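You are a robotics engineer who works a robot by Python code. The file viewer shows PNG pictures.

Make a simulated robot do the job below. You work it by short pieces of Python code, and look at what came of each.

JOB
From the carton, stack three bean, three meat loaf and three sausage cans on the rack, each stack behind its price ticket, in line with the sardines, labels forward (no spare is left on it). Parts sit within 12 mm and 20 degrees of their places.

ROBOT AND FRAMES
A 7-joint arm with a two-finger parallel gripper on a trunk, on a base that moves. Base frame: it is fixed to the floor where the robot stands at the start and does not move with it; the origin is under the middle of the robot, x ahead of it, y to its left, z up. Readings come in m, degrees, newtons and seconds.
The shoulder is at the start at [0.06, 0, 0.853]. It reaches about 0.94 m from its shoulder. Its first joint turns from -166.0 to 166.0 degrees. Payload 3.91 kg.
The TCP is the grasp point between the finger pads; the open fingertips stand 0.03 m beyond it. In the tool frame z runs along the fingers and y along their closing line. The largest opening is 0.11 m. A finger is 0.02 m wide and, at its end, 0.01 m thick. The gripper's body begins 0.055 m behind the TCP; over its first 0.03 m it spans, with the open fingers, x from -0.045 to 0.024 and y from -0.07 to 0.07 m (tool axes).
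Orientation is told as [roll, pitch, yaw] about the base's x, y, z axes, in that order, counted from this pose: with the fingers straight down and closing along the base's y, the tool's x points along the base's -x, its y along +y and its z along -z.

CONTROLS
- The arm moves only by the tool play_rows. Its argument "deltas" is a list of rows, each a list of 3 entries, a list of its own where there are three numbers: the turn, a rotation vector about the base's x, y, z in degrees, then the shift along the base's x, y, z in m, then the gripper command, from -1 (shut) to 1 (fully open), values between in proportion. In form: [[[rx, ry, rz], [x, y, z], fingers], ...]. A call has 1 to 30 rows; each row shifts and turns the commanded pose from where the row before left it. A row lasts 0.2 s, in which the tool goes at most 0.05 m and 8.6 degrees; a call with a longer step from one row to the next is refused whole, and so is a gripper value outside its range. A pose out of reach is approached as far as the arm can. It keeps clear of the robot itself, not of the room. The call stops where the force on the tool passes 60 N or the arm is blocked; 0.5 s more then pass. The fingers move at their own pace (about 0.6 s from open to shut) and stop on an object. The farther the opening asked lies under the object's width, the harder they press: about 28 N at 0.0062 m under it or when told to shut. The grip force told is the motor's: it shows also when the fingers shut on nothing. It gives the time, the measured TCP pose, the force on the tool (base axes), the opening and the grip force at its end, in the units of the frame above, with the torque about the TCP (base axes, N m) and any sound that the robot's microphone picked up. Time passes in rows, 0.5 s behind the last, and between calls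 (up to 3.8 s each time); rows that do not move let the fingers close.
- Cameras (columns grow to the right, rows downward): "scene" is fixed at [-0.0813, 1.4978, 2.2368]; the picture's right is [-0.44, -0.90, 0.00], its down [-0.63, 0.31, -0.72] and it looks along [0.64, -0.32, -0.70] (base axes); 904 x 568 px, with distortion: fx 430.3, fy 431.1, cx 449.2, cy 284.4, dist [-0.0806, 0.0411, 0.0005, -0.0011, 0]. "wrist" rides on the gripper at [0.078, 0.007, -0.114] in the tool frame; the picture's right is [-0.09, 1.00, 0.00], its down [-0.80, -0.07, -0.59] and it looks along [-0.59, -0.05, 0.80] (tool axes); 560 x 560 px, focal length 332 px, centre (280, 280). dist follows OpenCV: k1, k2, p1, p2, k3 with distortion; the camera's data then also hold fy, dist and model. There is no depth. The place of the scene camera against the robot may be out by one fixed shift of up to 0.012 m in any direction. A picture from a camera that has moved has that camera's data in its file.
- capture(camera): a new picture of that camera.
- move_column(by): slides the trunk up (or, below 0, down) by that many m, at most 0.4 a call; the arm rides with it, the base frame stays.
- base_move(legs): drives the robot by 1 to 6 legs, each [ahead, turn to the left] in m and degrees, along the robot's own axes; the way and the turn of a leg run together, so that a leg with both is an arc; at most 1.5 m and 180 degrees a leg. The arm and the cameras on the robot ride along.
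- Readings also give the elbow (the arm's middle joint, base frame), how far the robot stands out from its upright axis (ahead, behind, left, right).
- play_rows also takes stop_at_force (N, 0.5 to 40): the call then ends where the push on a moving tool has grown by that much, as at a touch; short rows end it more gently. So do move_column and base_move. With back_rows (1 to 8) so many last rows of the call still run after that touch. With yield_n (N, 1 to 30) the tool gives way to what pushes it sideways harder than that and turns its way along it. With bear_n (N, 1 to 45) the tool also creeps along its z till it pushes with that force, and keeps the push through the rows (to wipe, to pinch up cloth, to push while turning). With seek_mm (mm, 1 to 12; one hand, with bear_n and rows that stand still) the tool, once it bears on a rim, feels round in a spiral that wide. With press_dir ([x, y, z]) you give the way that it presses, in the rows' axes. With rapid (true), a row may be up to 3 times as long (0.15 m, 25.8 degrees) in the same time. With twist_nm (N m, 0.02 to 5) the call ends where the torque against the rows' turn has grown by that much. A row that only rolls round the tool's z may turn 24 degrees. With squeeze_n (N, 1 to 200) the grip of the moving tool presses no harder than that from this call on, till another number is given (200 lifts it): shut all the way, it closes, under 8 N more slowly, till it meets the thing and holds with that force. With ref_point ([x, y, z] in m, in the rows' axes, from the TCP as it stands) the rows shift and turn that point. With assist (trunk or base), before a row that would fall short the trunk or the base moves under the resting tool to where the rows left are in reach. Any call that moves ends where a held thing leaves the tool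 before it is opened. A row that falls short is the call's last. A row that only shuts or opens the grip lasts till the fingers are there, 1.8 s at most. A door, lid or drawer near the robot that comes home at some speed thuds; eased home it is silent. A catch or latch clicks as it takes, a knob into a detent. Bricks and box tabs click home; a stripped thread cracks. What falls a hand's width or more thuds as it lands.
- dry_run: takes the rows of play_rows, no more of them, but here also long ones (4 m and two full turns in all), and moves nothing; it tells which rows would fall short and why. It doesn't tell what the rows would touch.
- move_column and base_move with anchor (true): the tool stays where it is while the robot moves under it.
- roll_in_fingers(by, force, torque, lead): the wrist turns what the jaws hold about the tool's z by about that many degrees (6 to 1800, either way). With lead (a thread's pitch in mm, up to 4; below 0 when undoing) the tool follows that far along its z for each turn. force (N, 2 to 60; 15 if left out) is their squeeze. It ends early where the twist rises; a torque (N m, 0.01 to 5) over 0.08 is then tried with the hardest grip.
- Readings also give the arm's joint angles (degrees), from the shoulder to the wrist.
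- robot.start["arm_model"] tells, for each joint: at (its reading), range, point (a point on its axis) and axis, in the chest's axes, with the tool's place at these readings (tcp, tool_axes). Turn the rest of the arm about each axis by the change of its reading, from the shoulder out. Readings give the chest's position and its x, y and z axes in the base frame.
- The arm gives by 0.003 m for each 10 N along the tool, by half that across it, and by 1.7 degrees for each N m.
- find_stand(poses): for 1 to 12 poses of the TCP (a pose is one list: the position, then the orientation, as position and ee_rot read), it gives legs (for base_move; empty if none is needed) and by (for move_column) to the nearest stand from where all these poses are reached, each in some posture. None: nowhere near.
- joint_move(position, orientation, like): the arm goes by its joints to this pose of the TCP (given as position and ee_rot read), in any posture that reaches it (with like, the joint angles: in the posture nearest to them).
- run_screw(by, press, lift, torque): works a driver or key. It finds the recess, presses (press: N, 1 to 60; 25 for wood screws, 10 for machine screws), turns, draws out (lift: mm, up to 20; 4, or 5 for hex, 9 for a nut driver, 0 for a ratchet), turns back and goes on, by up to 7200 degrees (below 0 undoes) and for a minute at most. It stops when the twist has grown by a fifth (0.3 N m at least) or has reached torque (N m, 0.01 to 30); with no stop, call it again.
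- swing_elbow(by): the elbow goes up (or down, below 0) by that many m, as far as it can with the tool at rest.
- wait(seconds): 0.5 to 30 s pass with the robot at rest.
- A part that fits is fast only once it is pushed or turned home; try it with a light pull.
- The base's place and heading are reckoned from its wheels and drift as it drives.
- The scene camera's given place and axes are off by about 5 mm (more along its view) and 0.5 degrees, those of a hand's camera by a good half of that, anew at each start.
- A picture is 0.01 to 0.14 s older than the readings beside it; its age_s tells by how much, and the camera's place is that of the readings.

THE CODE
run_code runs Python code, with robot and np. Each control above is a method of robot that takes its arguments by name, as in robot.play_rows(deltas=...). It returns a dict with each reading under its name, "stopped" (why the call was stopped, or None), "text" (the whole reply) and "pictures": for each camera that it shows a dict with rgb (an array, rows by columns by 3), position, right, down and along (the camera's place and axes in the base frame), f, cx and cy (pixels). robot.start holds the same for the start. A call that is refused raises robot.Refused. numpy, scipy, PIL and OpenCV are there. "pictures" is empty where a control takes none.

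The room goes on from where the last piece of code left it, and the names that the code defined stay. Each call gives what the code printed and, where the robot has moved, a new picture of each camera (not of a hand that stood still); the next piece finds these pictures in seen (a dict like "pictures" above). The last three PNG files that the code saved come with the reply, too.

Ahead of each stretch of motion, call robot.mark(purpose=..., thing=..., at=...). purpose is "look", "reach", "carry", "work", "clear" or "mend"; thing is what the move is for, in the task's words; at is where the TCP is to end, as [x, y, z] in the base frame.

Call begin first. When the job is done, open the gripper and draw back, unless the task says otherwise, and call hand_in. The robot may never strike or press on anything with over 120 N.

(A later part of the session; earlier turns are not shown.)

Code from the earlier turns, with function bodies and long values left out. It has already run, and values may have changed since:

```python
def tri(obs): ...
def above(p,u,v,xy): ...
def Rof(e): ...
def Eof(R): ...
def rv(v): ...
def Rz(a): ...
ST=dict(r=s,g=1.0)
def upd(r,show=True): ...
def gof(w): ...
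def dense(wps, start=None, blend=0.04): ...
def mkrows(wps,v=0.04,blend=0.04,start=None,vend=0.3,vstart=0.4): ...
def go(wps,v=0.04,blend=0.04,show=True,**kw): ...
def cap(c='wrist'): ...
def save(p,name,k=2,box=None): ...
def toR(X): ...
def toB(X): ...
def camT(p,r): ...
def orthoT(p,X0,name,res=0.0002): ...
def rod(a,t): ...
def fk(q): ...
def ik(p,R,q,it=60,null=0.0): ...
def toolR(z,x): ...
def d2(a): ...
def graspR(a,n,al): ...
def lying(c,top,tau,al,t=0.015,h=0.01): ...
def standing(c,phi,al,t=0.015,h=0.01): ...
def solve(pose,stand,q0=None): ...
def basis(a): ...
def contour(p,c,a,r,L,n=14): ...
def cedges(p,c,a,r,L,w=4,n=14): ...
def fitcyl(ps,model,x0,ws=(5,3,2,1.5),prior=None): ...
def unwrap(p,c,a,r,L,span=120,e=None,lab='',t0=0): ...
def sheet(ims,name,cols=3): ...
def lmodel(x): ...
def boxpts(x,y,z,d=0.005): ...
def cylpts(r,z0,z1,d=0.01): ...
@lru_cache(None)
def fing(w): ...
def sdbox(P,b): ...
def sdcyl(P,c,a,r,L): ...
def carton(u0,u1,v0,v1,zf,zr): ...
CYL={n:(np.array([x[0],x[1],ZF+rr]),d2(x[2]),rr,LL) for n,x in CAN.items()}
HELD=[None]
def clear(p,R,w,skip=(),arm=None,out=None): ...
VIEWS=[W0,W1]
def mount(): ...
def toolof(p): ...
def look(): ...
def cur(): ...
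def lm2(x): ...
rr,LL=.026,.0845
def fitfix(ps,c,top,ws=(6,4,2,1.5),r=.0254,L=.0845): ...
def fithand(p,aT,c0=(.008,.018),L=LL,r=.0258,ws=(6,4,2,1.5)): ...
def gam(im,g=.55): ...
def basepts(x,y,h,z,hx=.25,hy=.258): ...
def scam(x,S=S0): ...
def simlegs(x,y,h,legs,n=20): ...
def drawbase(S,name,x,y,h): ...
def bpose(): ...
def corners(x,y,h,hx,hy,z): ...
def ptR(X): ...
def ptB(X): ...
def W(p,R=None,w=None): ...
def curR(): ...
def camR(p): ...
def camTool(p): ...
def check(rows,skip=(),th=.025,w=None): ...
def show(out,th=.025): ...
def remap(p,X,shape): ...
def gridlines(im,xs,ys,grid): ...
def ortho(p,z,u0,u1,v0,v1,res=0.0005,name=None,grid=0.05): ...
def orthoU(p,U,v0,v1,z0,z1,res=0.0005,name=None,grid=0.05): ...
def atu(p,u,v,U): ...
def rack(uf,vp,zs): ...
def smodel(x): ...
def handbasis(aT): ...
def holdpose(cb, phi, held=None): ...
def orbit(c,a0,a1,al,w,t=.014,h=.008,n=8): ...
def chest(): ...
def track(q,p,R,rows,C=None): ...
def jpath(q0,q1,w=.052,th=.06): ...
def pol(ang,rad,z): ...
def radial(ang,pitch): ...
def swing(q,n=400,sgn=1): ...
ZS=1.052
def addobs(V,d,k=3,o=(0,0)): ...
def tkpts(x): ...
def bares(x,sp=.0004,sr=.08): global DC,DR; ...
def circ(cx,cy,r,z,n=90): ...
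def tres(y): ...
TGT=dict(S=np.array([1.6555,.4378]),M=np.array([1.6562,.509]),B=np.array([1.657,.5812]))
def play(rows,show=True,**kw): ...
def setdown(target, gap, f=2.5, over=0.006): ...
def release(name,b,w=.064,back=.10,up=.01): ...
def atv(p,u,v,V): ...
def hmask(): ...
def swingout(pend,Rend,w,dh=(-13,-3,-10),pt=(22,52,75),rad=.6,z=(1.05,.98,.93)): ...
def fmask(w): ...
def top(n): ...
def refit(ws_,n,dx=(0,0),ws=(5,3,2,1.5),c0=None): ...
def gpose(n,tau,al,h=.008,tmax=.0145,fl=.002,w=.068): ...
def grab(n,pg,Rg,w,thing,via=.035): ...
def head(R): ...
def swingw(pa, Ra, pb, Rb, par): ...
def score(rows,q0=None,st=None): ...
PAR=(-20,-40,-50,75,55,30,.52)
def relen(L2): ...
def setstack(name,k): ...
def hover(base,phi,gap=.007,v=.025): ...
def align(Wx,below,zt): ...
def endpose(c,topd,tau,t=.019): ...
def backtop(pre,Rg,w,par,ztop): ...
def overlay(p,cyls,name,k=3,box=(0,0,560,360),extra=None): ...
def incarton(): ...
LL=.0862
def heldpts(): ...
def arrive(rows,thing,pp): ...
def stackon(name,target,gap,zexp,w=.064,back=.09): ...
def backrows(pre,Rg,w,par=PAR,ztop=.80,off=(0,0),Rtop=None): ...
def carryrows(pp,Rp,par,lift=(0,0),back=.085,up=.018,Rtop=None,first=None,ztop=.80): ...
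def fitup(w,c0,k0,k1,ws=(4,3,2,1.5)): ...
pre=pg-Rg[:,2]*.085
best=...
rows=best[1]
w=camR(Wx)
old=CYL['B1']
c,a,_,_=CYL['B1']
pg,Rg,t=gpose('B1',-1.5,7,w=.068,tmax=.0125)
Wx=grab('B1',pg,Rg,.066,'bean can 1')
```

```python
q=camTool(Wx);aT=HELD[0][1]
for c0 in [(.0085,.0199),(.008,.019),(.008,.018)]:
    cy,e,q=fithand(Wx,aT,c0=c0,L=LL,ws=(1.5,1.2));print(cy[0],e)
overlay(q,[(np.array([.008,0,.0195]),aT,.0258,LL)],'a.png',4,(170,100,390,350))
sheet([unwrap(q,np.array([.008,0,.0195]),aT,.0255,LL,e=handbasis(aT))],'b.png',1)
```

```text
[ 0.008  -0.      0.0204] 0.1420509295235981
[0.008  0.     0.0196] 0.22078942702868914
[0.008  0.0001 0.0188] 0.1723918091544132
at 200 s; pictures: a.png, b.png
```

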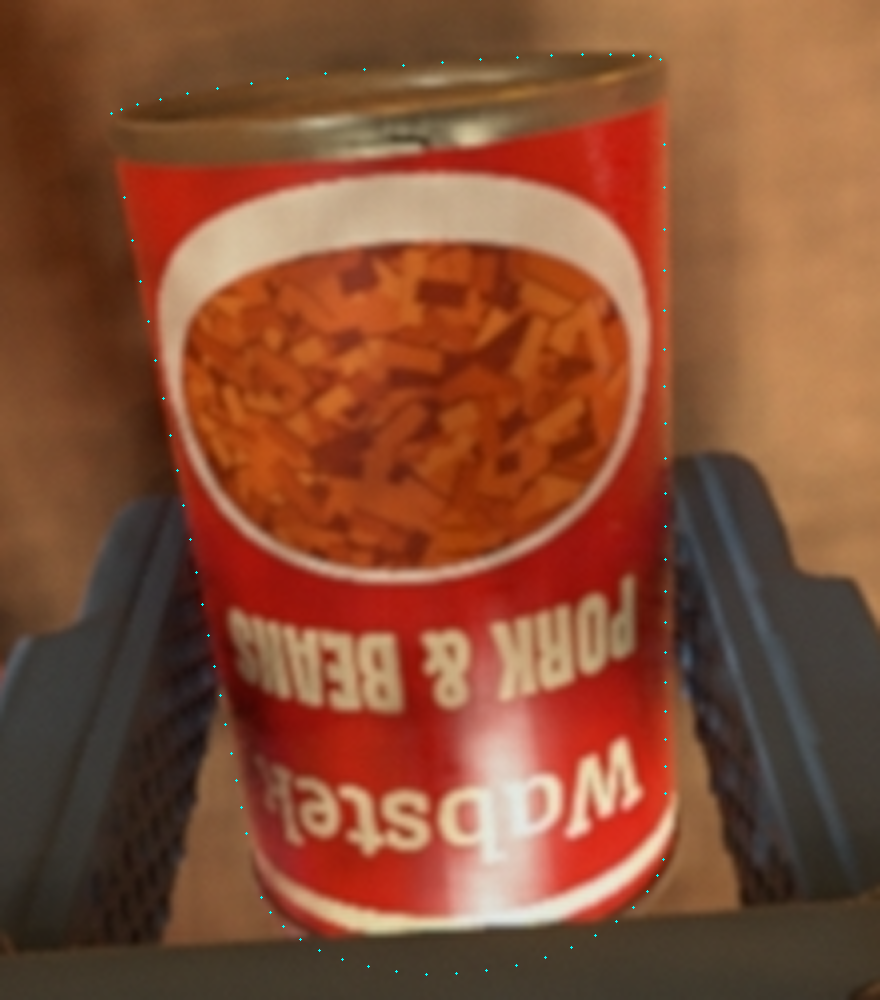

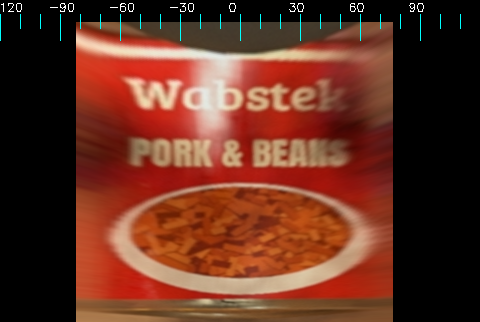

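```python
HELD[0]=(np.array([.008,0,.0196]),aT,rr,LL)
base=np.r_[TGT['B'],ZS];phi=0
pp,Rp=holdpose(base,phi);p,R=curR();best=None
for par in (PAR,(-15,-35,-45,75,55,30,.52),(-20,-40,-45,75,50,25,.53)):
  for rt in (0,-25,-45):
    rows=carryrows(pp,Rp,par,lift=(.02,.05),up=.028,Rtop=rv([0,0,rt])@R);s=score(rows);print(par,rt,s)
    if s['err']<.001 and (best is None or s['travel']+4*s['n']<best[0]):best=(s['travel']+4*s['n'],rows)
rows=best[1];o=check(rows,th=.04)
```

```text
(-20, -40, -50, 75, 55, 30, 0.52) 0 {'n': 44, 'end': array([-14.,  34., -57.,  90., -71.,  40., 110.]), 'margin': 35, 'step': np.float64(3.0), 'travel': 666, 'err': np.float64(0.0)}
(-20, -40, -50, 75, 55, 30, 0.52) -25 {'n': 41, 'end': array([-14.,  34., -58.,  90., -71.,  40., 109.]), 'margin': 35, 'step': np.float64(3.0), 'travel': 648, 'err': np.float64(0.0)}
(-20, -40, -50, 75, 55, 30, 0.52) -45 {'n': 39, 'end': array([-14.,  35., -58.,  90., -70.,  40., 109.]), 'margin': 35, 'step': np.float64(3.0), 'travel': 644, 'err': np.float64(0.0)}
(-15, -35, -45, 75, 55, 30, 0.52) 0 {'n': 43, 'end': array([-12.,  33., -55.,  90., -73.,  42., 110.]), 'margin': 34, 'step': np.float64(3.1), 'travel': 671, 'err': np.float64(0.0)}
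(-15, -35, -45, 75, 55, 30, 0.52) -25 {'n': 40, 'end': array([-13.,  33., -55.,  90., -72.,  41., 110.]), 'margin': 34, 'step': np.float64(3.2), 'travel': 653, 'err': np.float64(0.0)}
(-15, -35, -45, 75, 55, 30, 0.52) -45 {'n': 39, 'end': array([-13.,  33., -56.,  90., -72.,  41., 110.]), 'margin': 34, 'step': np.float64(3.1), 'travel': 649, 'err': np.float64(0.0)}
(-20, -40, -45, 75, 50, 25, 0.53) 0 {'n': 44, 'end': array([-14.,  34., -58.,  90., -71.,  40., 110.]), 'margin': 34, 'step': np.float64(3.1), 'travel': 667, 'err': np.float64(0.0)}
(-20, -40, -45, 75, 50, 25, 0.53) -25 {'n': 41, 'end': array([-14.,  35., -58.,  90., -70.,  40., 109.]), 'margin': 34, 'step': np.float64(3.1), 'travel': 649, 'err': np.float64(0.0)}
(-20, -40, -45, 75, 50, 25, 0.53) -45 {'n': 39, 'end': array([-14.,  35., -58.,  90., -70.,  40., 109.]), 'margin': 34, 'step': np.float64(3.1), 'travel': 644, 'err': np.float64(0.0)}
  clear mm: can-floor 13.1, fing-pink 18.1, can-shelf 22.7, fing-floor 25.9, can-strips 26.3, can-pink 26.5, can-B3 31.9, fing-B3 36.5
  rows 39 q end [-14.  35. -58.  90. -70.  40. 109.] min [-94.   6. -58.  68. -70.  40. -40.] max [-14.  79.  25. 112. -12.  60. 109.] err 0.0
at 200 s; pictures: none, as the robot has not moved
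```

```python
def arrive(rows,thing,pp):
    robot.mark(purpose="carry",thing=thing,at=ptB(pp).tolist())
    play(rows);Wx=look();w=camR(Wx)
    cy,e,q=fithand(Wx,HELD[0][1],c0=HELD[0][0][[0,2]],L=LL,ws=(2,1.5));print(cy[0],HELD[0][0],e)
    p,R=curR();overlay(w,[c for n,c in CYL.items() if c[0][2]>1]+[(p+R@HELD[0][0],R@HELD[0][1],rr,LL)],'a.png');return Wx
Wx=arrive(rows,'bean can 1',pp)
```

```text
{'stopped': None, 'time': 208.6, 'position': [1.6506, 0.2797, 1.1323], 'ee_rot': [-0.4, -82.8, -8.6], 'ft_force': [-0.6, -0.9, -0.9], 'moment': [0.0, 0.0, -0.01], 'opening': 0.052, 'gripper_force': 28.2, 'joint angles': [-14.3, 34.9, -59.1, 89.9, -69.0, 39.0, 108.3], 'elbow': [1.1612, 0.1215, 1.2283]}
[0.0079 0.0001 0.0194] [0.008  0.     0.0196] 0.2139960468503933
at 209 s; pictures: scene, wrist, a.png
```

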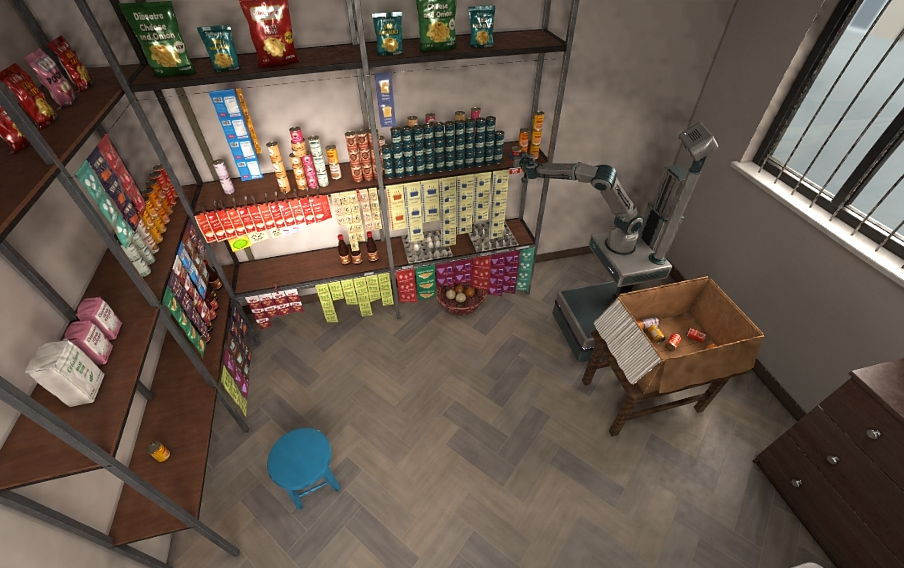

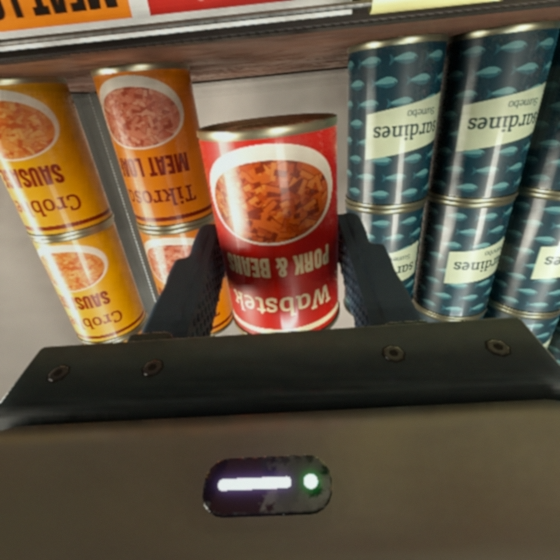

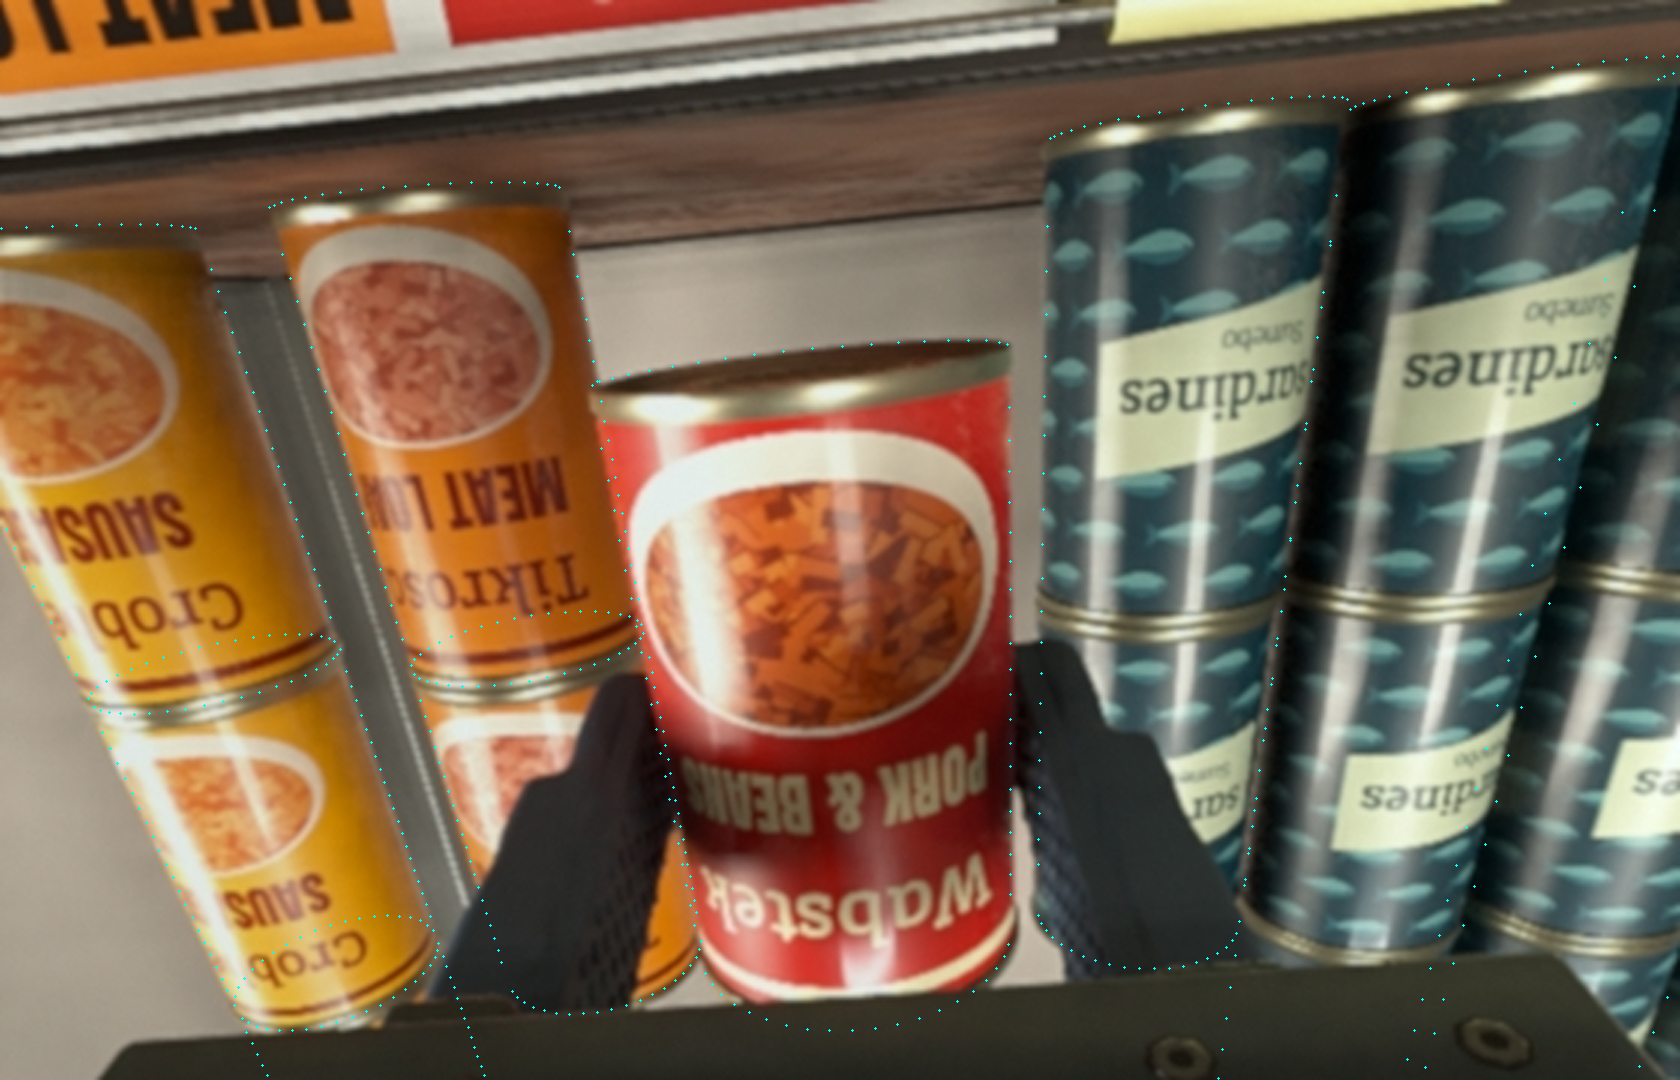

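```python
Wx=hover(base+[-.0005,-.0005,0],phi);w=camR(Wx);p,R=curR();c,a,_,L=HELD[0];print('base',p+R@(c-a*L/2))
overlay(w,[c for n,c in CYL.items() if c[0][2]>1]+[(p+R@HELD[0][0],R@HELD[0][1],rr,LL)],'a.png')
```

```text
clear mm: can-shelf 7.0, fing-meat loaf can 1 9.6, fing-sard0 9.9
  rows 6 q end [ -2.  43. -58.  82. -65.  30. 107.] min [-13.  35. -59.  82. -69.  30. 107.] max [ -2.  43. -58.  89. -65.  38. 109.] err 0.0
err [-0.0009  0.0002 -0.0006] F [0.1, 0.3, -1.0] rot err [ 0.2883 -0.1085 -0.0444]
base [1.6559 0.5837 1.0584]
at 210 s; pictures: scene, wrist, a.png
```

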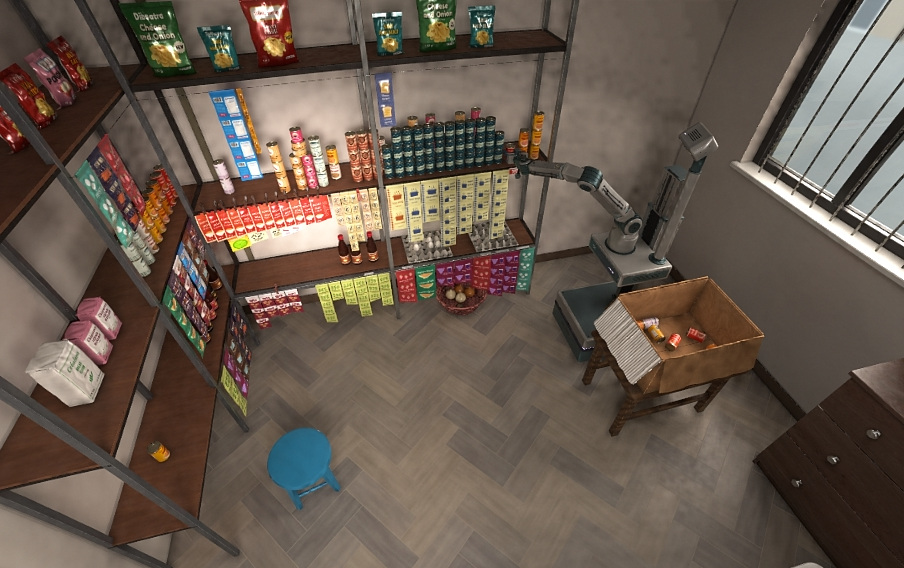

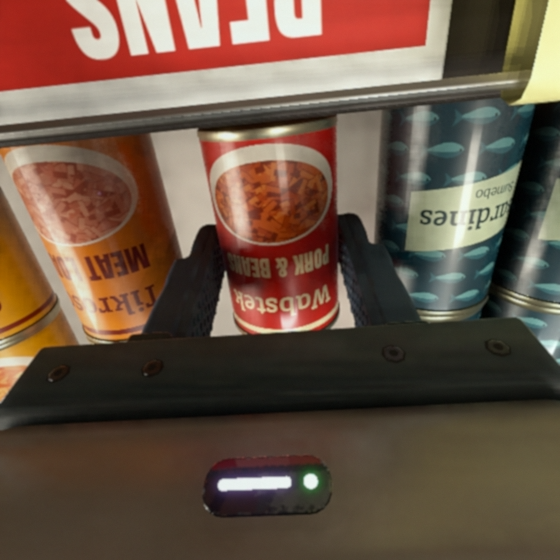

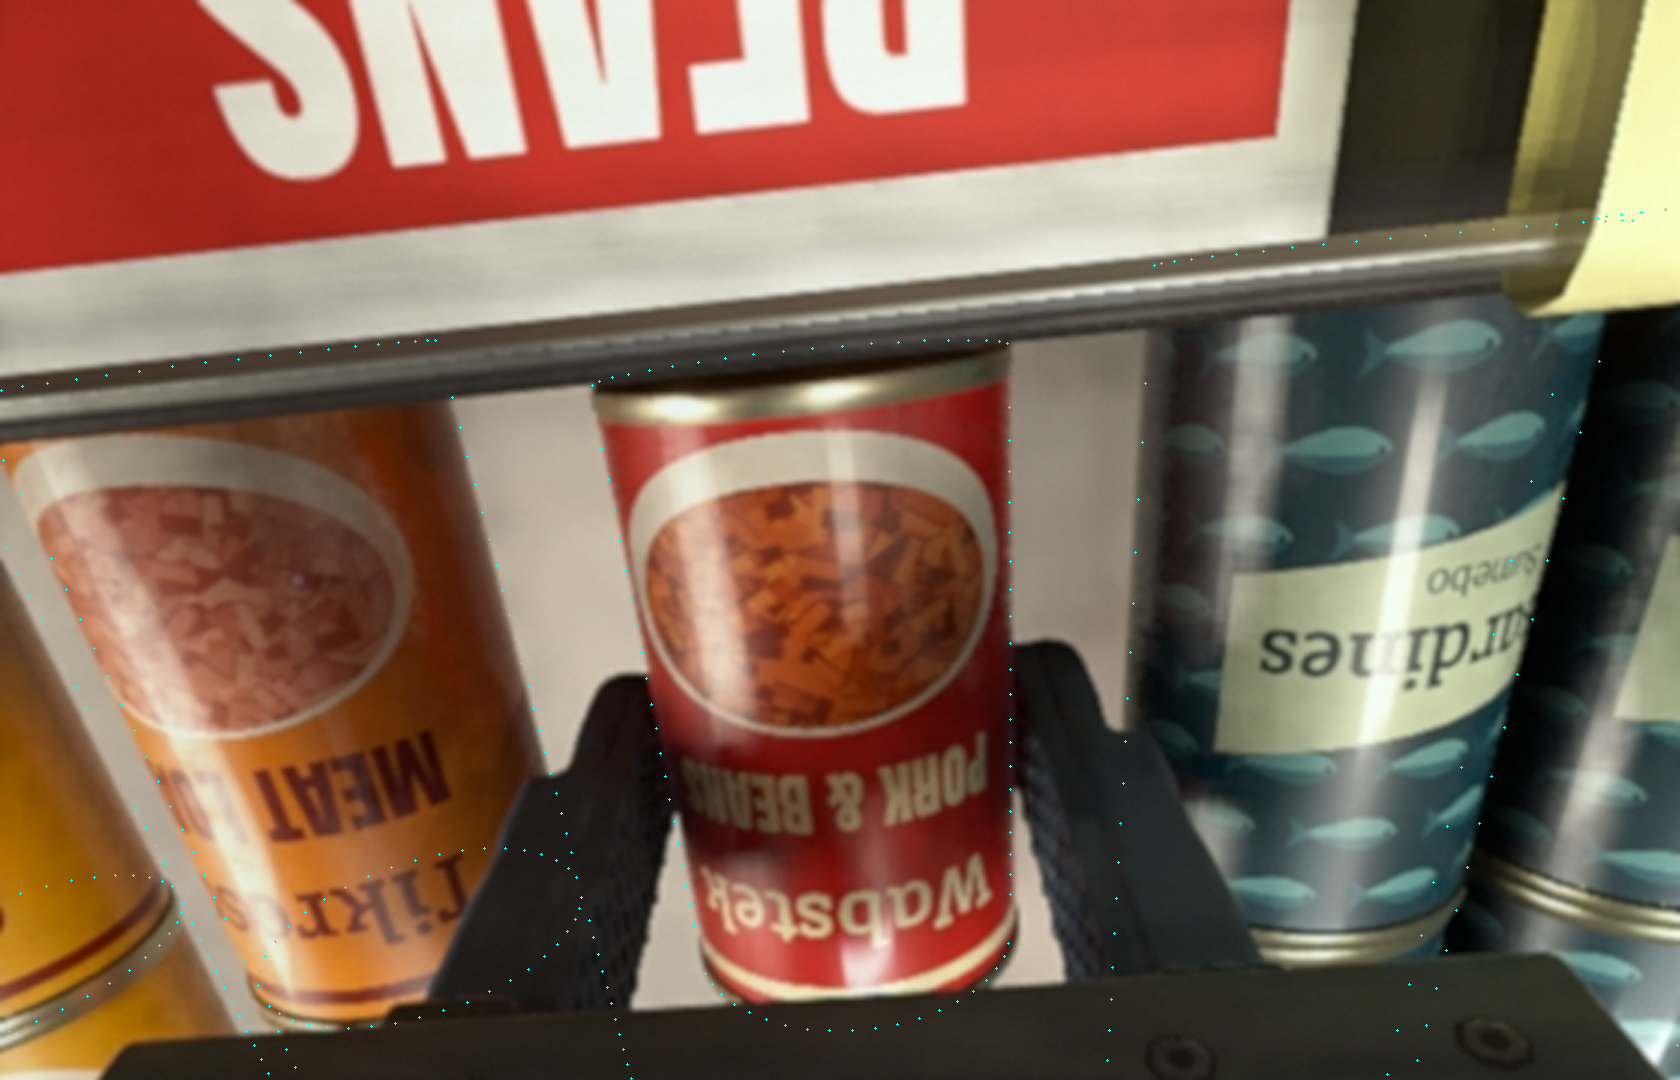

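```python
Wy=stackon('bean can 1',(1.6575,.5835),.0064,ZS,w=.059,back=.085)
```

```text
STOP: stopped in row 6: the force on the tool changed by as much as was asked; the commanded pose now lies on the row's line, as far along as the tool got
F [-0.1, -0.6, 0.9] M [0.08, 0.02, -0.02] down 0.0063 base [1.6567 0.5824 1.0521] axis [-0.0027 -0.0049  1.    ]
  clear mm: fing-bean can 1 3.2, fing-meat loaf can 1 5.3, fing-sard0 7.5
  rows 6 q end [-17.  39. -64.  92. -68.  36. 112.] min [-17.  39. -64.  83. -68.  31. 110.] max [ -2.  43. -57.  92. -67.  36. 112.] err 0.0
F [-0.4, -0.5, 0.9] 0.0591 [-15.9, 37.3, -61.5, 91.9, -69.7, 37.3, 112.3]
at 214 s; pictures: scene, wrist, b.png, a.png
```

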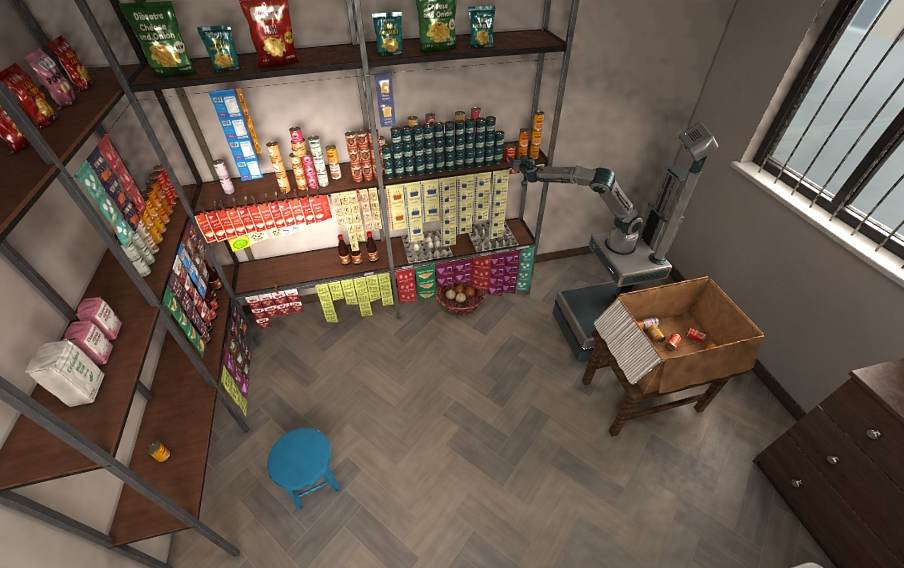

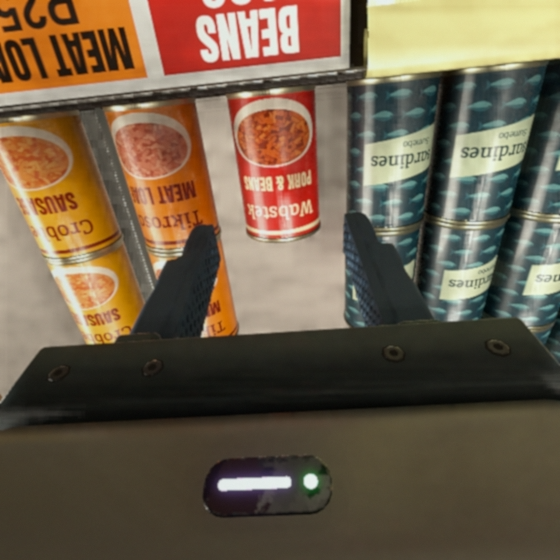

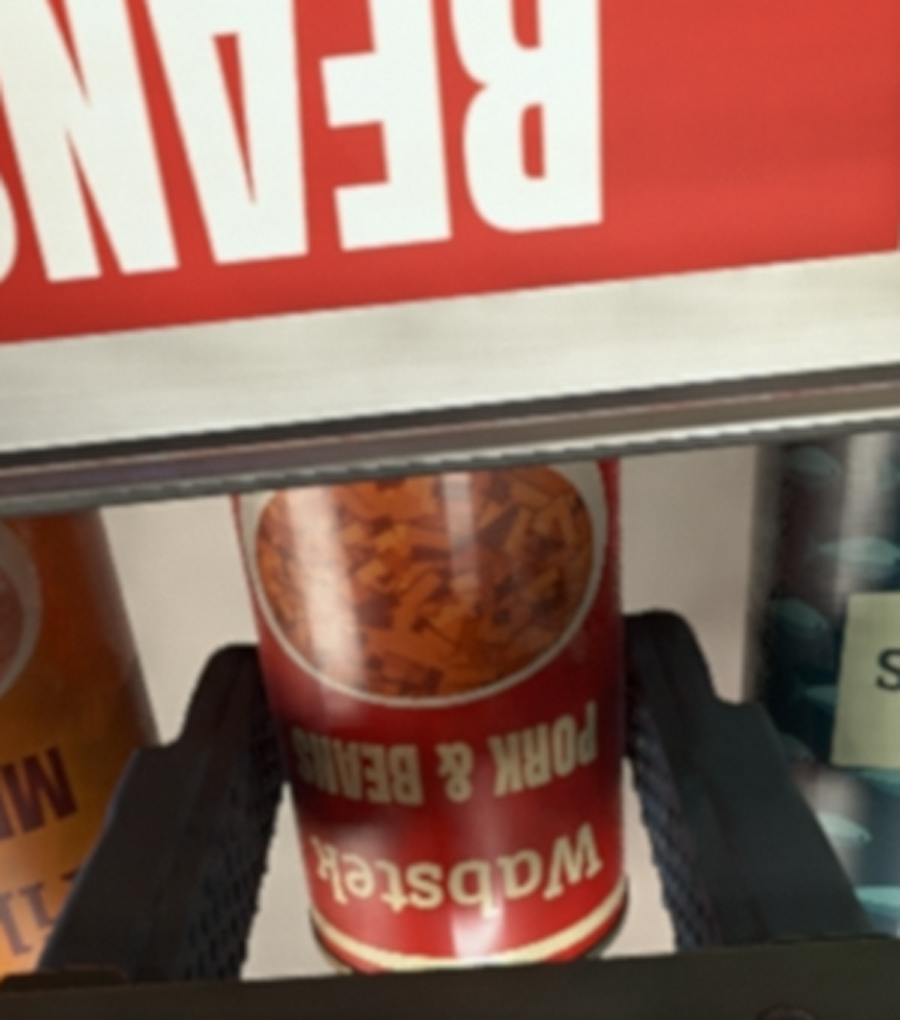

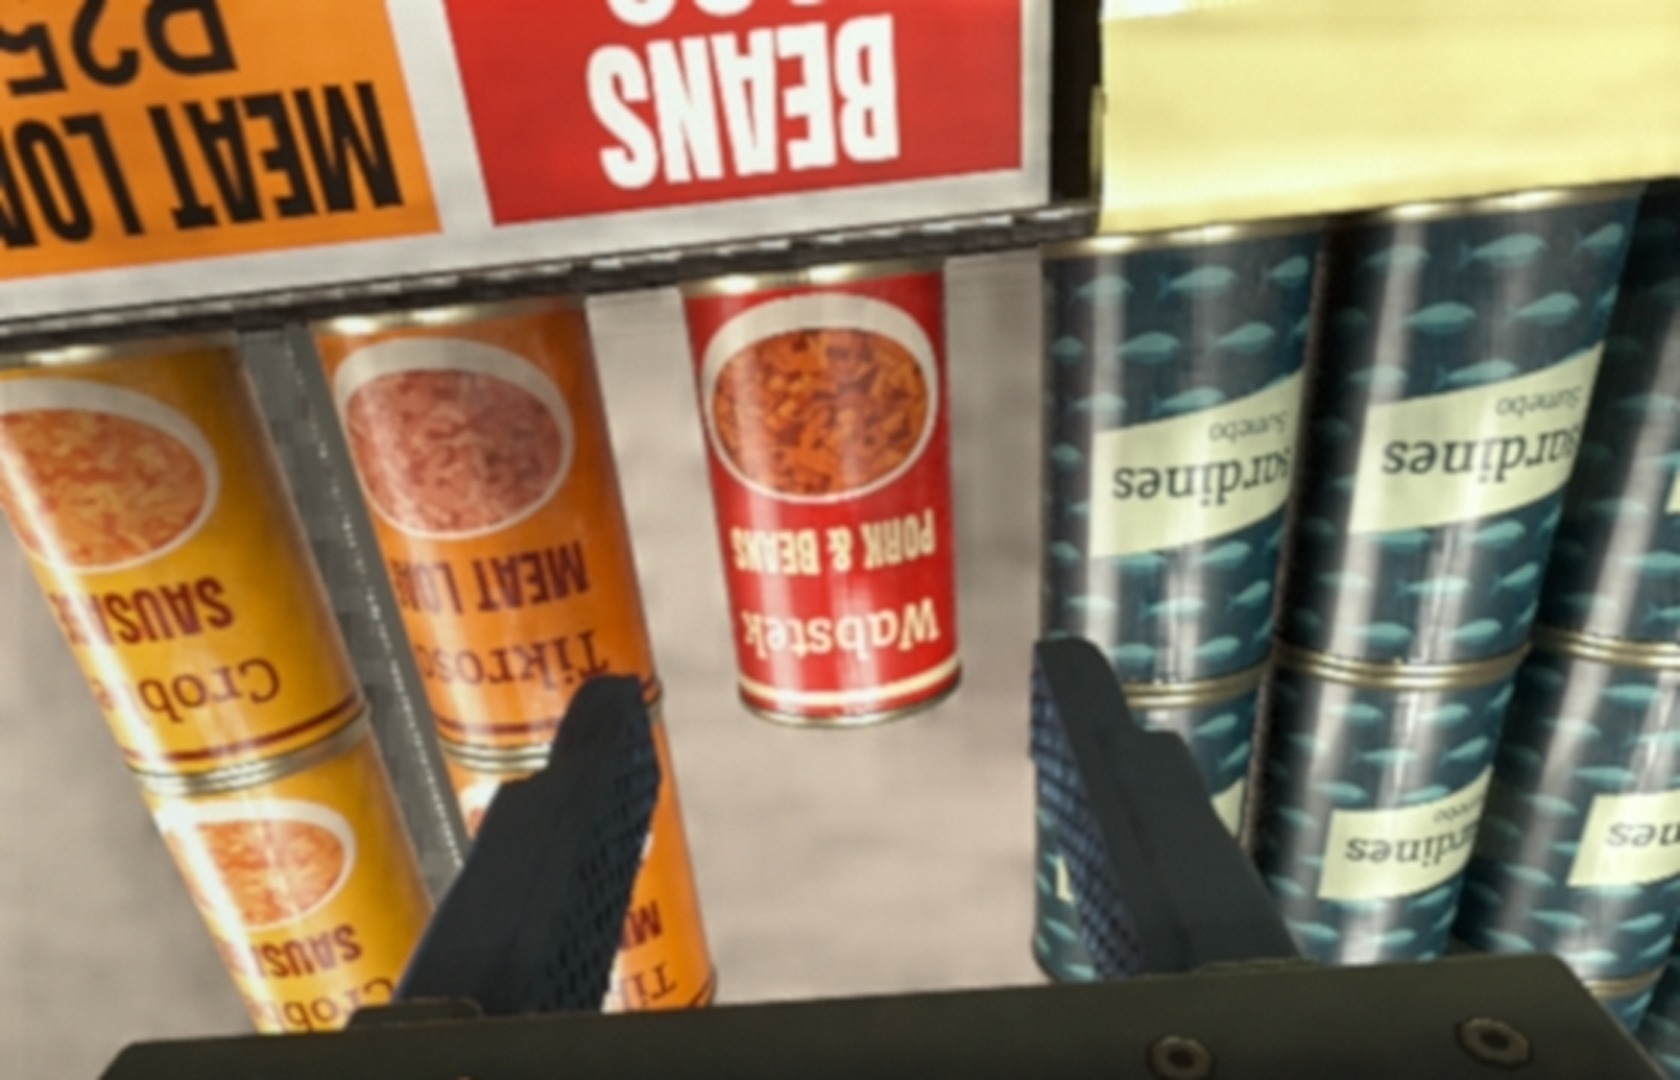

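```python
setstack('bean can 1',1)
vb=[v for v in VIEWS if v['position'][2]<.75][-3:]
c,a,_,_=CYL['B3'];sheet([unwrap(camR(v),c,a,.0255,LL) for v in vb],'b.png',3)
for tau in (12,15):
  for h in (.008,.014,.02):
    pg,Rg,t=gpose('B3',tau,7,h=h,w=.064,tmax=.0125);o={};clear(pg,Rg,.064,(),None,o);print(tau,h,round(t,4),end='');show(o,.025)
```

```text
12 0.008 0.0125  clear mm: fing-S3 2.0, fing-floor 3.9, fing-B3 6.0
12 0.014 0.0125  clear mm: fing-floor 3.9, fing-B3 6.0, fing-S3 7.0
12 0.02 0.0125  clear mm: fing-floor 3.9, fing-B3 6.0, fing-S3 12.0
15 0.008 0.0125  clear mm: fing-S3 1.9, fing-floor 2.0, fing-B3 6.0
15 0.014 0.0125  clear mm: fing-floor 2.0, fing-B3 6.0, fing-S3 6.9
15 0.02 0.0125  clear mm: fing-floor 2.0, fing-B3 6.0, fing-S3 11.9
at 214 s; pictures: b.png
```

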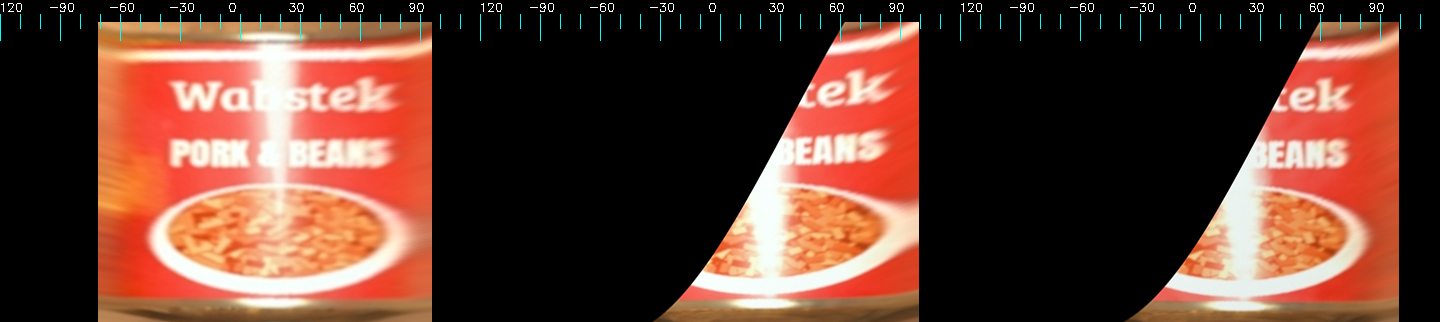

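```python
pg,Rg,t=gpose('B3',17,7,h=.015,w=.063,tmax=.0125);pre=pg-Rg[:,2]*.085;print(t);o={};clear(pg,Rg,.063,(),None,o);show(o)
best=None
for par in (PAR,(-10,-30,-45,75,55,30,.52),(0,-25,-45,75,55,30,.52)):
  for rt in (0,-25,-45,-65):
    Rt=rv([0,0,rt])@Rg
    rows=backrows(pre,Rg,.064,par,off=(.0,.05),Rtop=Rt);s=score(rows);print(par,rt,s)
    if s['err']<.001 and (best is None or s['travel']+4*s['n']<best[0]):best=(s['travel']+4*s['n'],rows)
rows=best[1];o=check(rows,th=.04)
```

```text
0.011274121029637969
  clear mm: fing-floor 2.0, fing-B3 5.5, fing-S3 8.4
(-20, -40, -50, 75, 55, 30, 0.52) 0 {'n': 46, 'end': array([-155.,  108.,  -88.,   84.,   90.,   90.,  172.]), 'margin': 0, 'step': np.float64(9.2), 'travel': 1088, 'err': np.float64(0.2147)}
(-20, -40, -50, 75, 55, 30, 0.52) -25 {'n': 45, 'end': array([-93.,  70.,  31.,  84., -50.,  58., -71.]), 'margin': 32, 'step': np.float64(3.1), 'travel': 693, 'err': np.float64(0.0)}
(-20, -40, -50, 75, 55, 30, 0.52) -45 {'n': 44, 'end': array([-93.,  70.,  31.,  84., -50.,  58., -70.]), 'margin': 32, 'step': np.float64(3.1), 'travel': 690, 'err': np.float64(0.0)}
(-20, -40, -50, 75, 55, 30, 0.52) -65 {'n': 44, 'end': array([-93.,  70.,  31.,  84., -50.,  58., -70.]), 'margin': 32, 'step': np.float64(3.1), 'travel': 686, 'err': np.float64(0.0)}
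(-10, -30, -45, 75, 55, 30, 0.52) 0 {'n': 46, 'end': array([-94.,  69.,  29.,  84., -48.,  57., -71.]), 'margin': 30, 'step': np.float64(4.3), 'travel': 721, 'err': np.float64(0.0)}
(-10, -30, -45, 75, 55, 30, 0.52) -25 {'n': 43, 'end': array([-94.,  69.,  29.,  84., -48.,  57., -71.]), 'margin': 30, 'step': np.float64(4.3), 'travel': 704, 'err': np.float64(0.0)}
(-10, -30, -45, 75, 55, 30, 0.52) -45 {'n': 43, 'end': array([-94.,  70.,  29.,  84., -49.,  57., -71.]), 'margin': 30, 'step': np.float64(4.3), 'travel': 702, 'err': np.float64(0.0)}
(-10, -30, -45, 75, 55, 30, 0.52) -65 {'n': 43, 'end': array([-94.,  70.,  30.,  84., -49.,  57., -71.]), 'margin': 30, 'step': np.float64(4.3), 'travel': 697, 'err': np.float64(0.0)}
(0, -25, -45, 75, 55, 30, 0.52) 0 {'n': 45, 'end': array([-95.,  69.,  28.,  84., -47.,  56., -72.]), 'margin': 29, 'step': np.float64(5.1), 'travel': 735, 'err': np.float64(0.0)}
(0, -25, -45, 75, 55, 30, 0.52) -25 {'n': 43, 'end': array([-95.,  69.,  28.,  84., -47.,  56., -72.]), 'margin': 29, 'step': np.float64(5.1), 'travel': 718, 'err': np.float64(0.0)}
(0, -25, -45, 75, 55, 30, 0.52) -45 {'n': 43, 'end': array([-95.,  69.,  28.,  84., -47.,  57., -72.]), 'margin': 29, 'step': np.float64(5.1), 'travel': 715, 'err': np.float64(0.0)}
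(0, -25, -45, 75, 55, 30, 0.52) -65 {'n': 43, 'end': array([-95.,  69.,  28.,  84., -47.,  57., -72.]), 'margin': 29, 'step': np.float64(5.1), 'travel': 710, 'err': np.float64(0.0)}
  clear mm: 
  rows 44 q end [-93.  70.  31.  84. -50.  58. -70.] min [-93.   8. -61.  84. -69.  37. -71.] max [-18.  70.  35. 115.  -6.  69. 112.] err 0.0
at 214 s; pictures: none, as the robot has not moved
```

```python
rows=backrows(pre,Rg,.064,PAR,off=(.0,.05),Rtop=rv([0,0,-45])@Rg);o=check(rows,th=.04)
robot.mark(purpose="reach",thing="bean can 2",at=ptB(pg).tolist())
r=play(rows);Wx=look();w=camR(Wx);w['mask']=fmask(.064)
old=CYL['B3'];refit([w],'B3',ws=(3,2,1.5));print(old[0])
overlay(w,incarton(),'a.png')
c,a,_,_=CYL['B3'];sheet([unwrap(w,c,a,.0255,LL)],'b.png',1)
```

```text
clear mm: 
  rows 44 q end [-93.  70.  31.  84. -50.  58. -70.] min [-93.   8. -61.  84. -69.  37. -71.] max [-18.  70.  36. 115.  -8.  71. 112.] err 0.0
{'stopped': None, 'time': 223.4, 'position': [0.6283, -0.1891, 0.578], 'ee_rot': [16.6, 6.4, -61.8], 'ft_force': [0.5, -0.1, 0.8], 'moment': [0.03, -0.01, -0.02], 'opening': 0.0638, 'gripper_force': 0.1, 'joint angles': [-93.5, 69.7, 30.1, 84.9, -49.8, 56.7, -70.8], 'elbow': [0.7716, -0.0854, 1.0296]}
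B3 [  0.627    0.001  -55.2363] 0.34
[0.6268 0.0018 0.482 ]
at 223 s; pictures: scene, wrist, a.png, b.png
```

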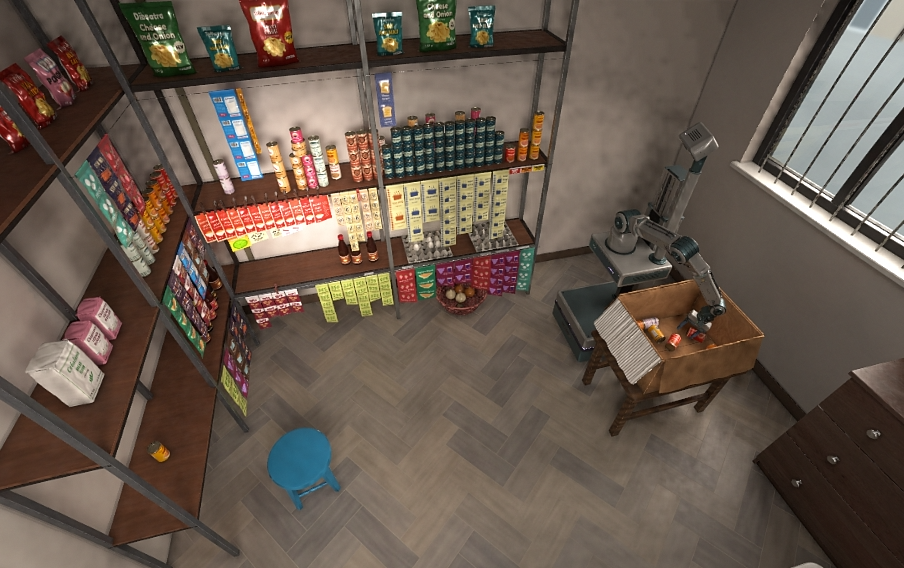

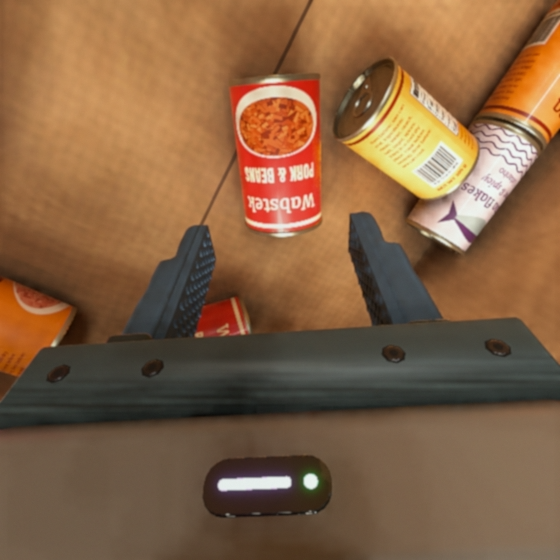

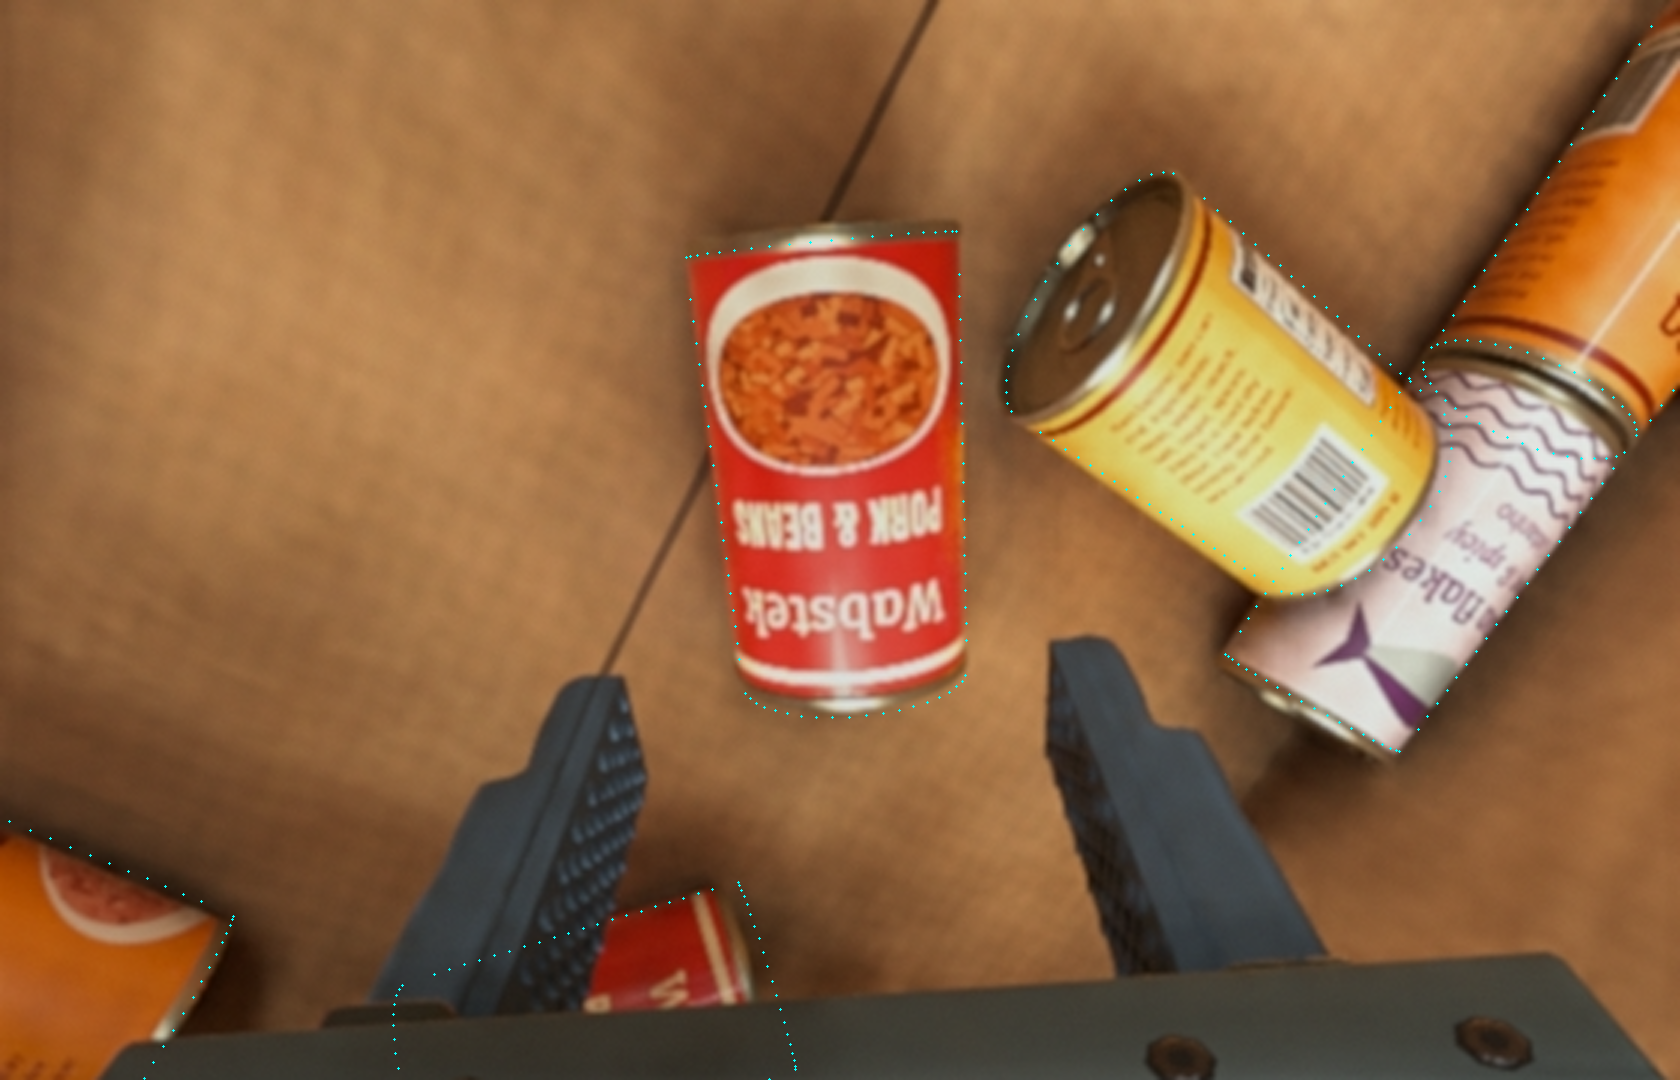

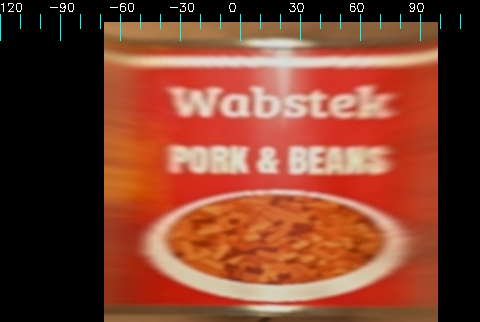

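```python
c,a,_,_=CYL['B3'];CYL['B3']=(c-a*.002,a,rr,LL)
pg,Rg,t=gpose('B3',16,7,h=.016,w=.063,tmax=.0125);print(t)
def grab(n,pg,Rg,w,thing,via=.035):
    rows=mkrows([W(pg-Rg[:,2]*via,Rg,w),W(pg,Rg)],blend=.015,v=.022,vend=.2);check(rows,th=.012)
    play(rows,False);look();p,R=curR();print('err',p-pg,'F',ST['r']['ft_force'])
    if np.linalg.norm(ST['r']['ft_force'])>6: print('force!');return None
    r=play([[[0,0,0],[0,0,0],-1]],False);print('opening',r['opening'],r['gripper_force'],'F',r['ft_force'])
    Wx=look();p,R=curR();c,a,_,_=CYL[n];aT=R.T@a;print('axis in tool',aT,'pred c',R.T@(c-p));aT=aT*[1,0,1];aT/=np.linalg.norm(aT)
    c0=R.T@(c-p);cy,e,q=fithand(Wx,aT,c0=(c0[0],c0[2]),L=LL,ws=(2,1.5));print('fit c',cy[0],round(e,2))
    cc=np.array([cy[0][0],0,(cy[0][2]+c0[2])/2]);HELD[0]=(cc,aT,rr,LL);del CYL[n]
    overlay(q,[(cc,aT,.0258,LL)],'a.png',4,(170,70,390,350));sheet([unwrap(q,cc,aT,.0255,LL,e=handbasis(aT))],'b.png',1)
    return Wx
Wx=grab('B3',pg,Rg,.063,'bean can 2')
```

```text
0.011937540131552701
  clear mm: fing-floor 2.0, fing-B3 5.5, fing-S3 8.1
  rows 7 q end [-94.  77.  26.  84. -54.  49. -68.] min [-94.  70.  26.  84. -54.  49. -71.] max [-93.  77.  30.  85. -50.  56. -68.] err 0.0
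err [ 0.0017 -0.0005 -0.0008] F [-0.1, -0.8, -0.3]
opening 0.0517 27.4 F [-0.4, -0.3, 1.0]
axis in tool [-0.9923  0.0016 -0.124 ] pred c [ 0.0167 -0.001   0.0198]
fit c [0.017  0.0001 0.0201] 0.25
at 226 s; pictures: scene, wrist, a.png, b.png
```

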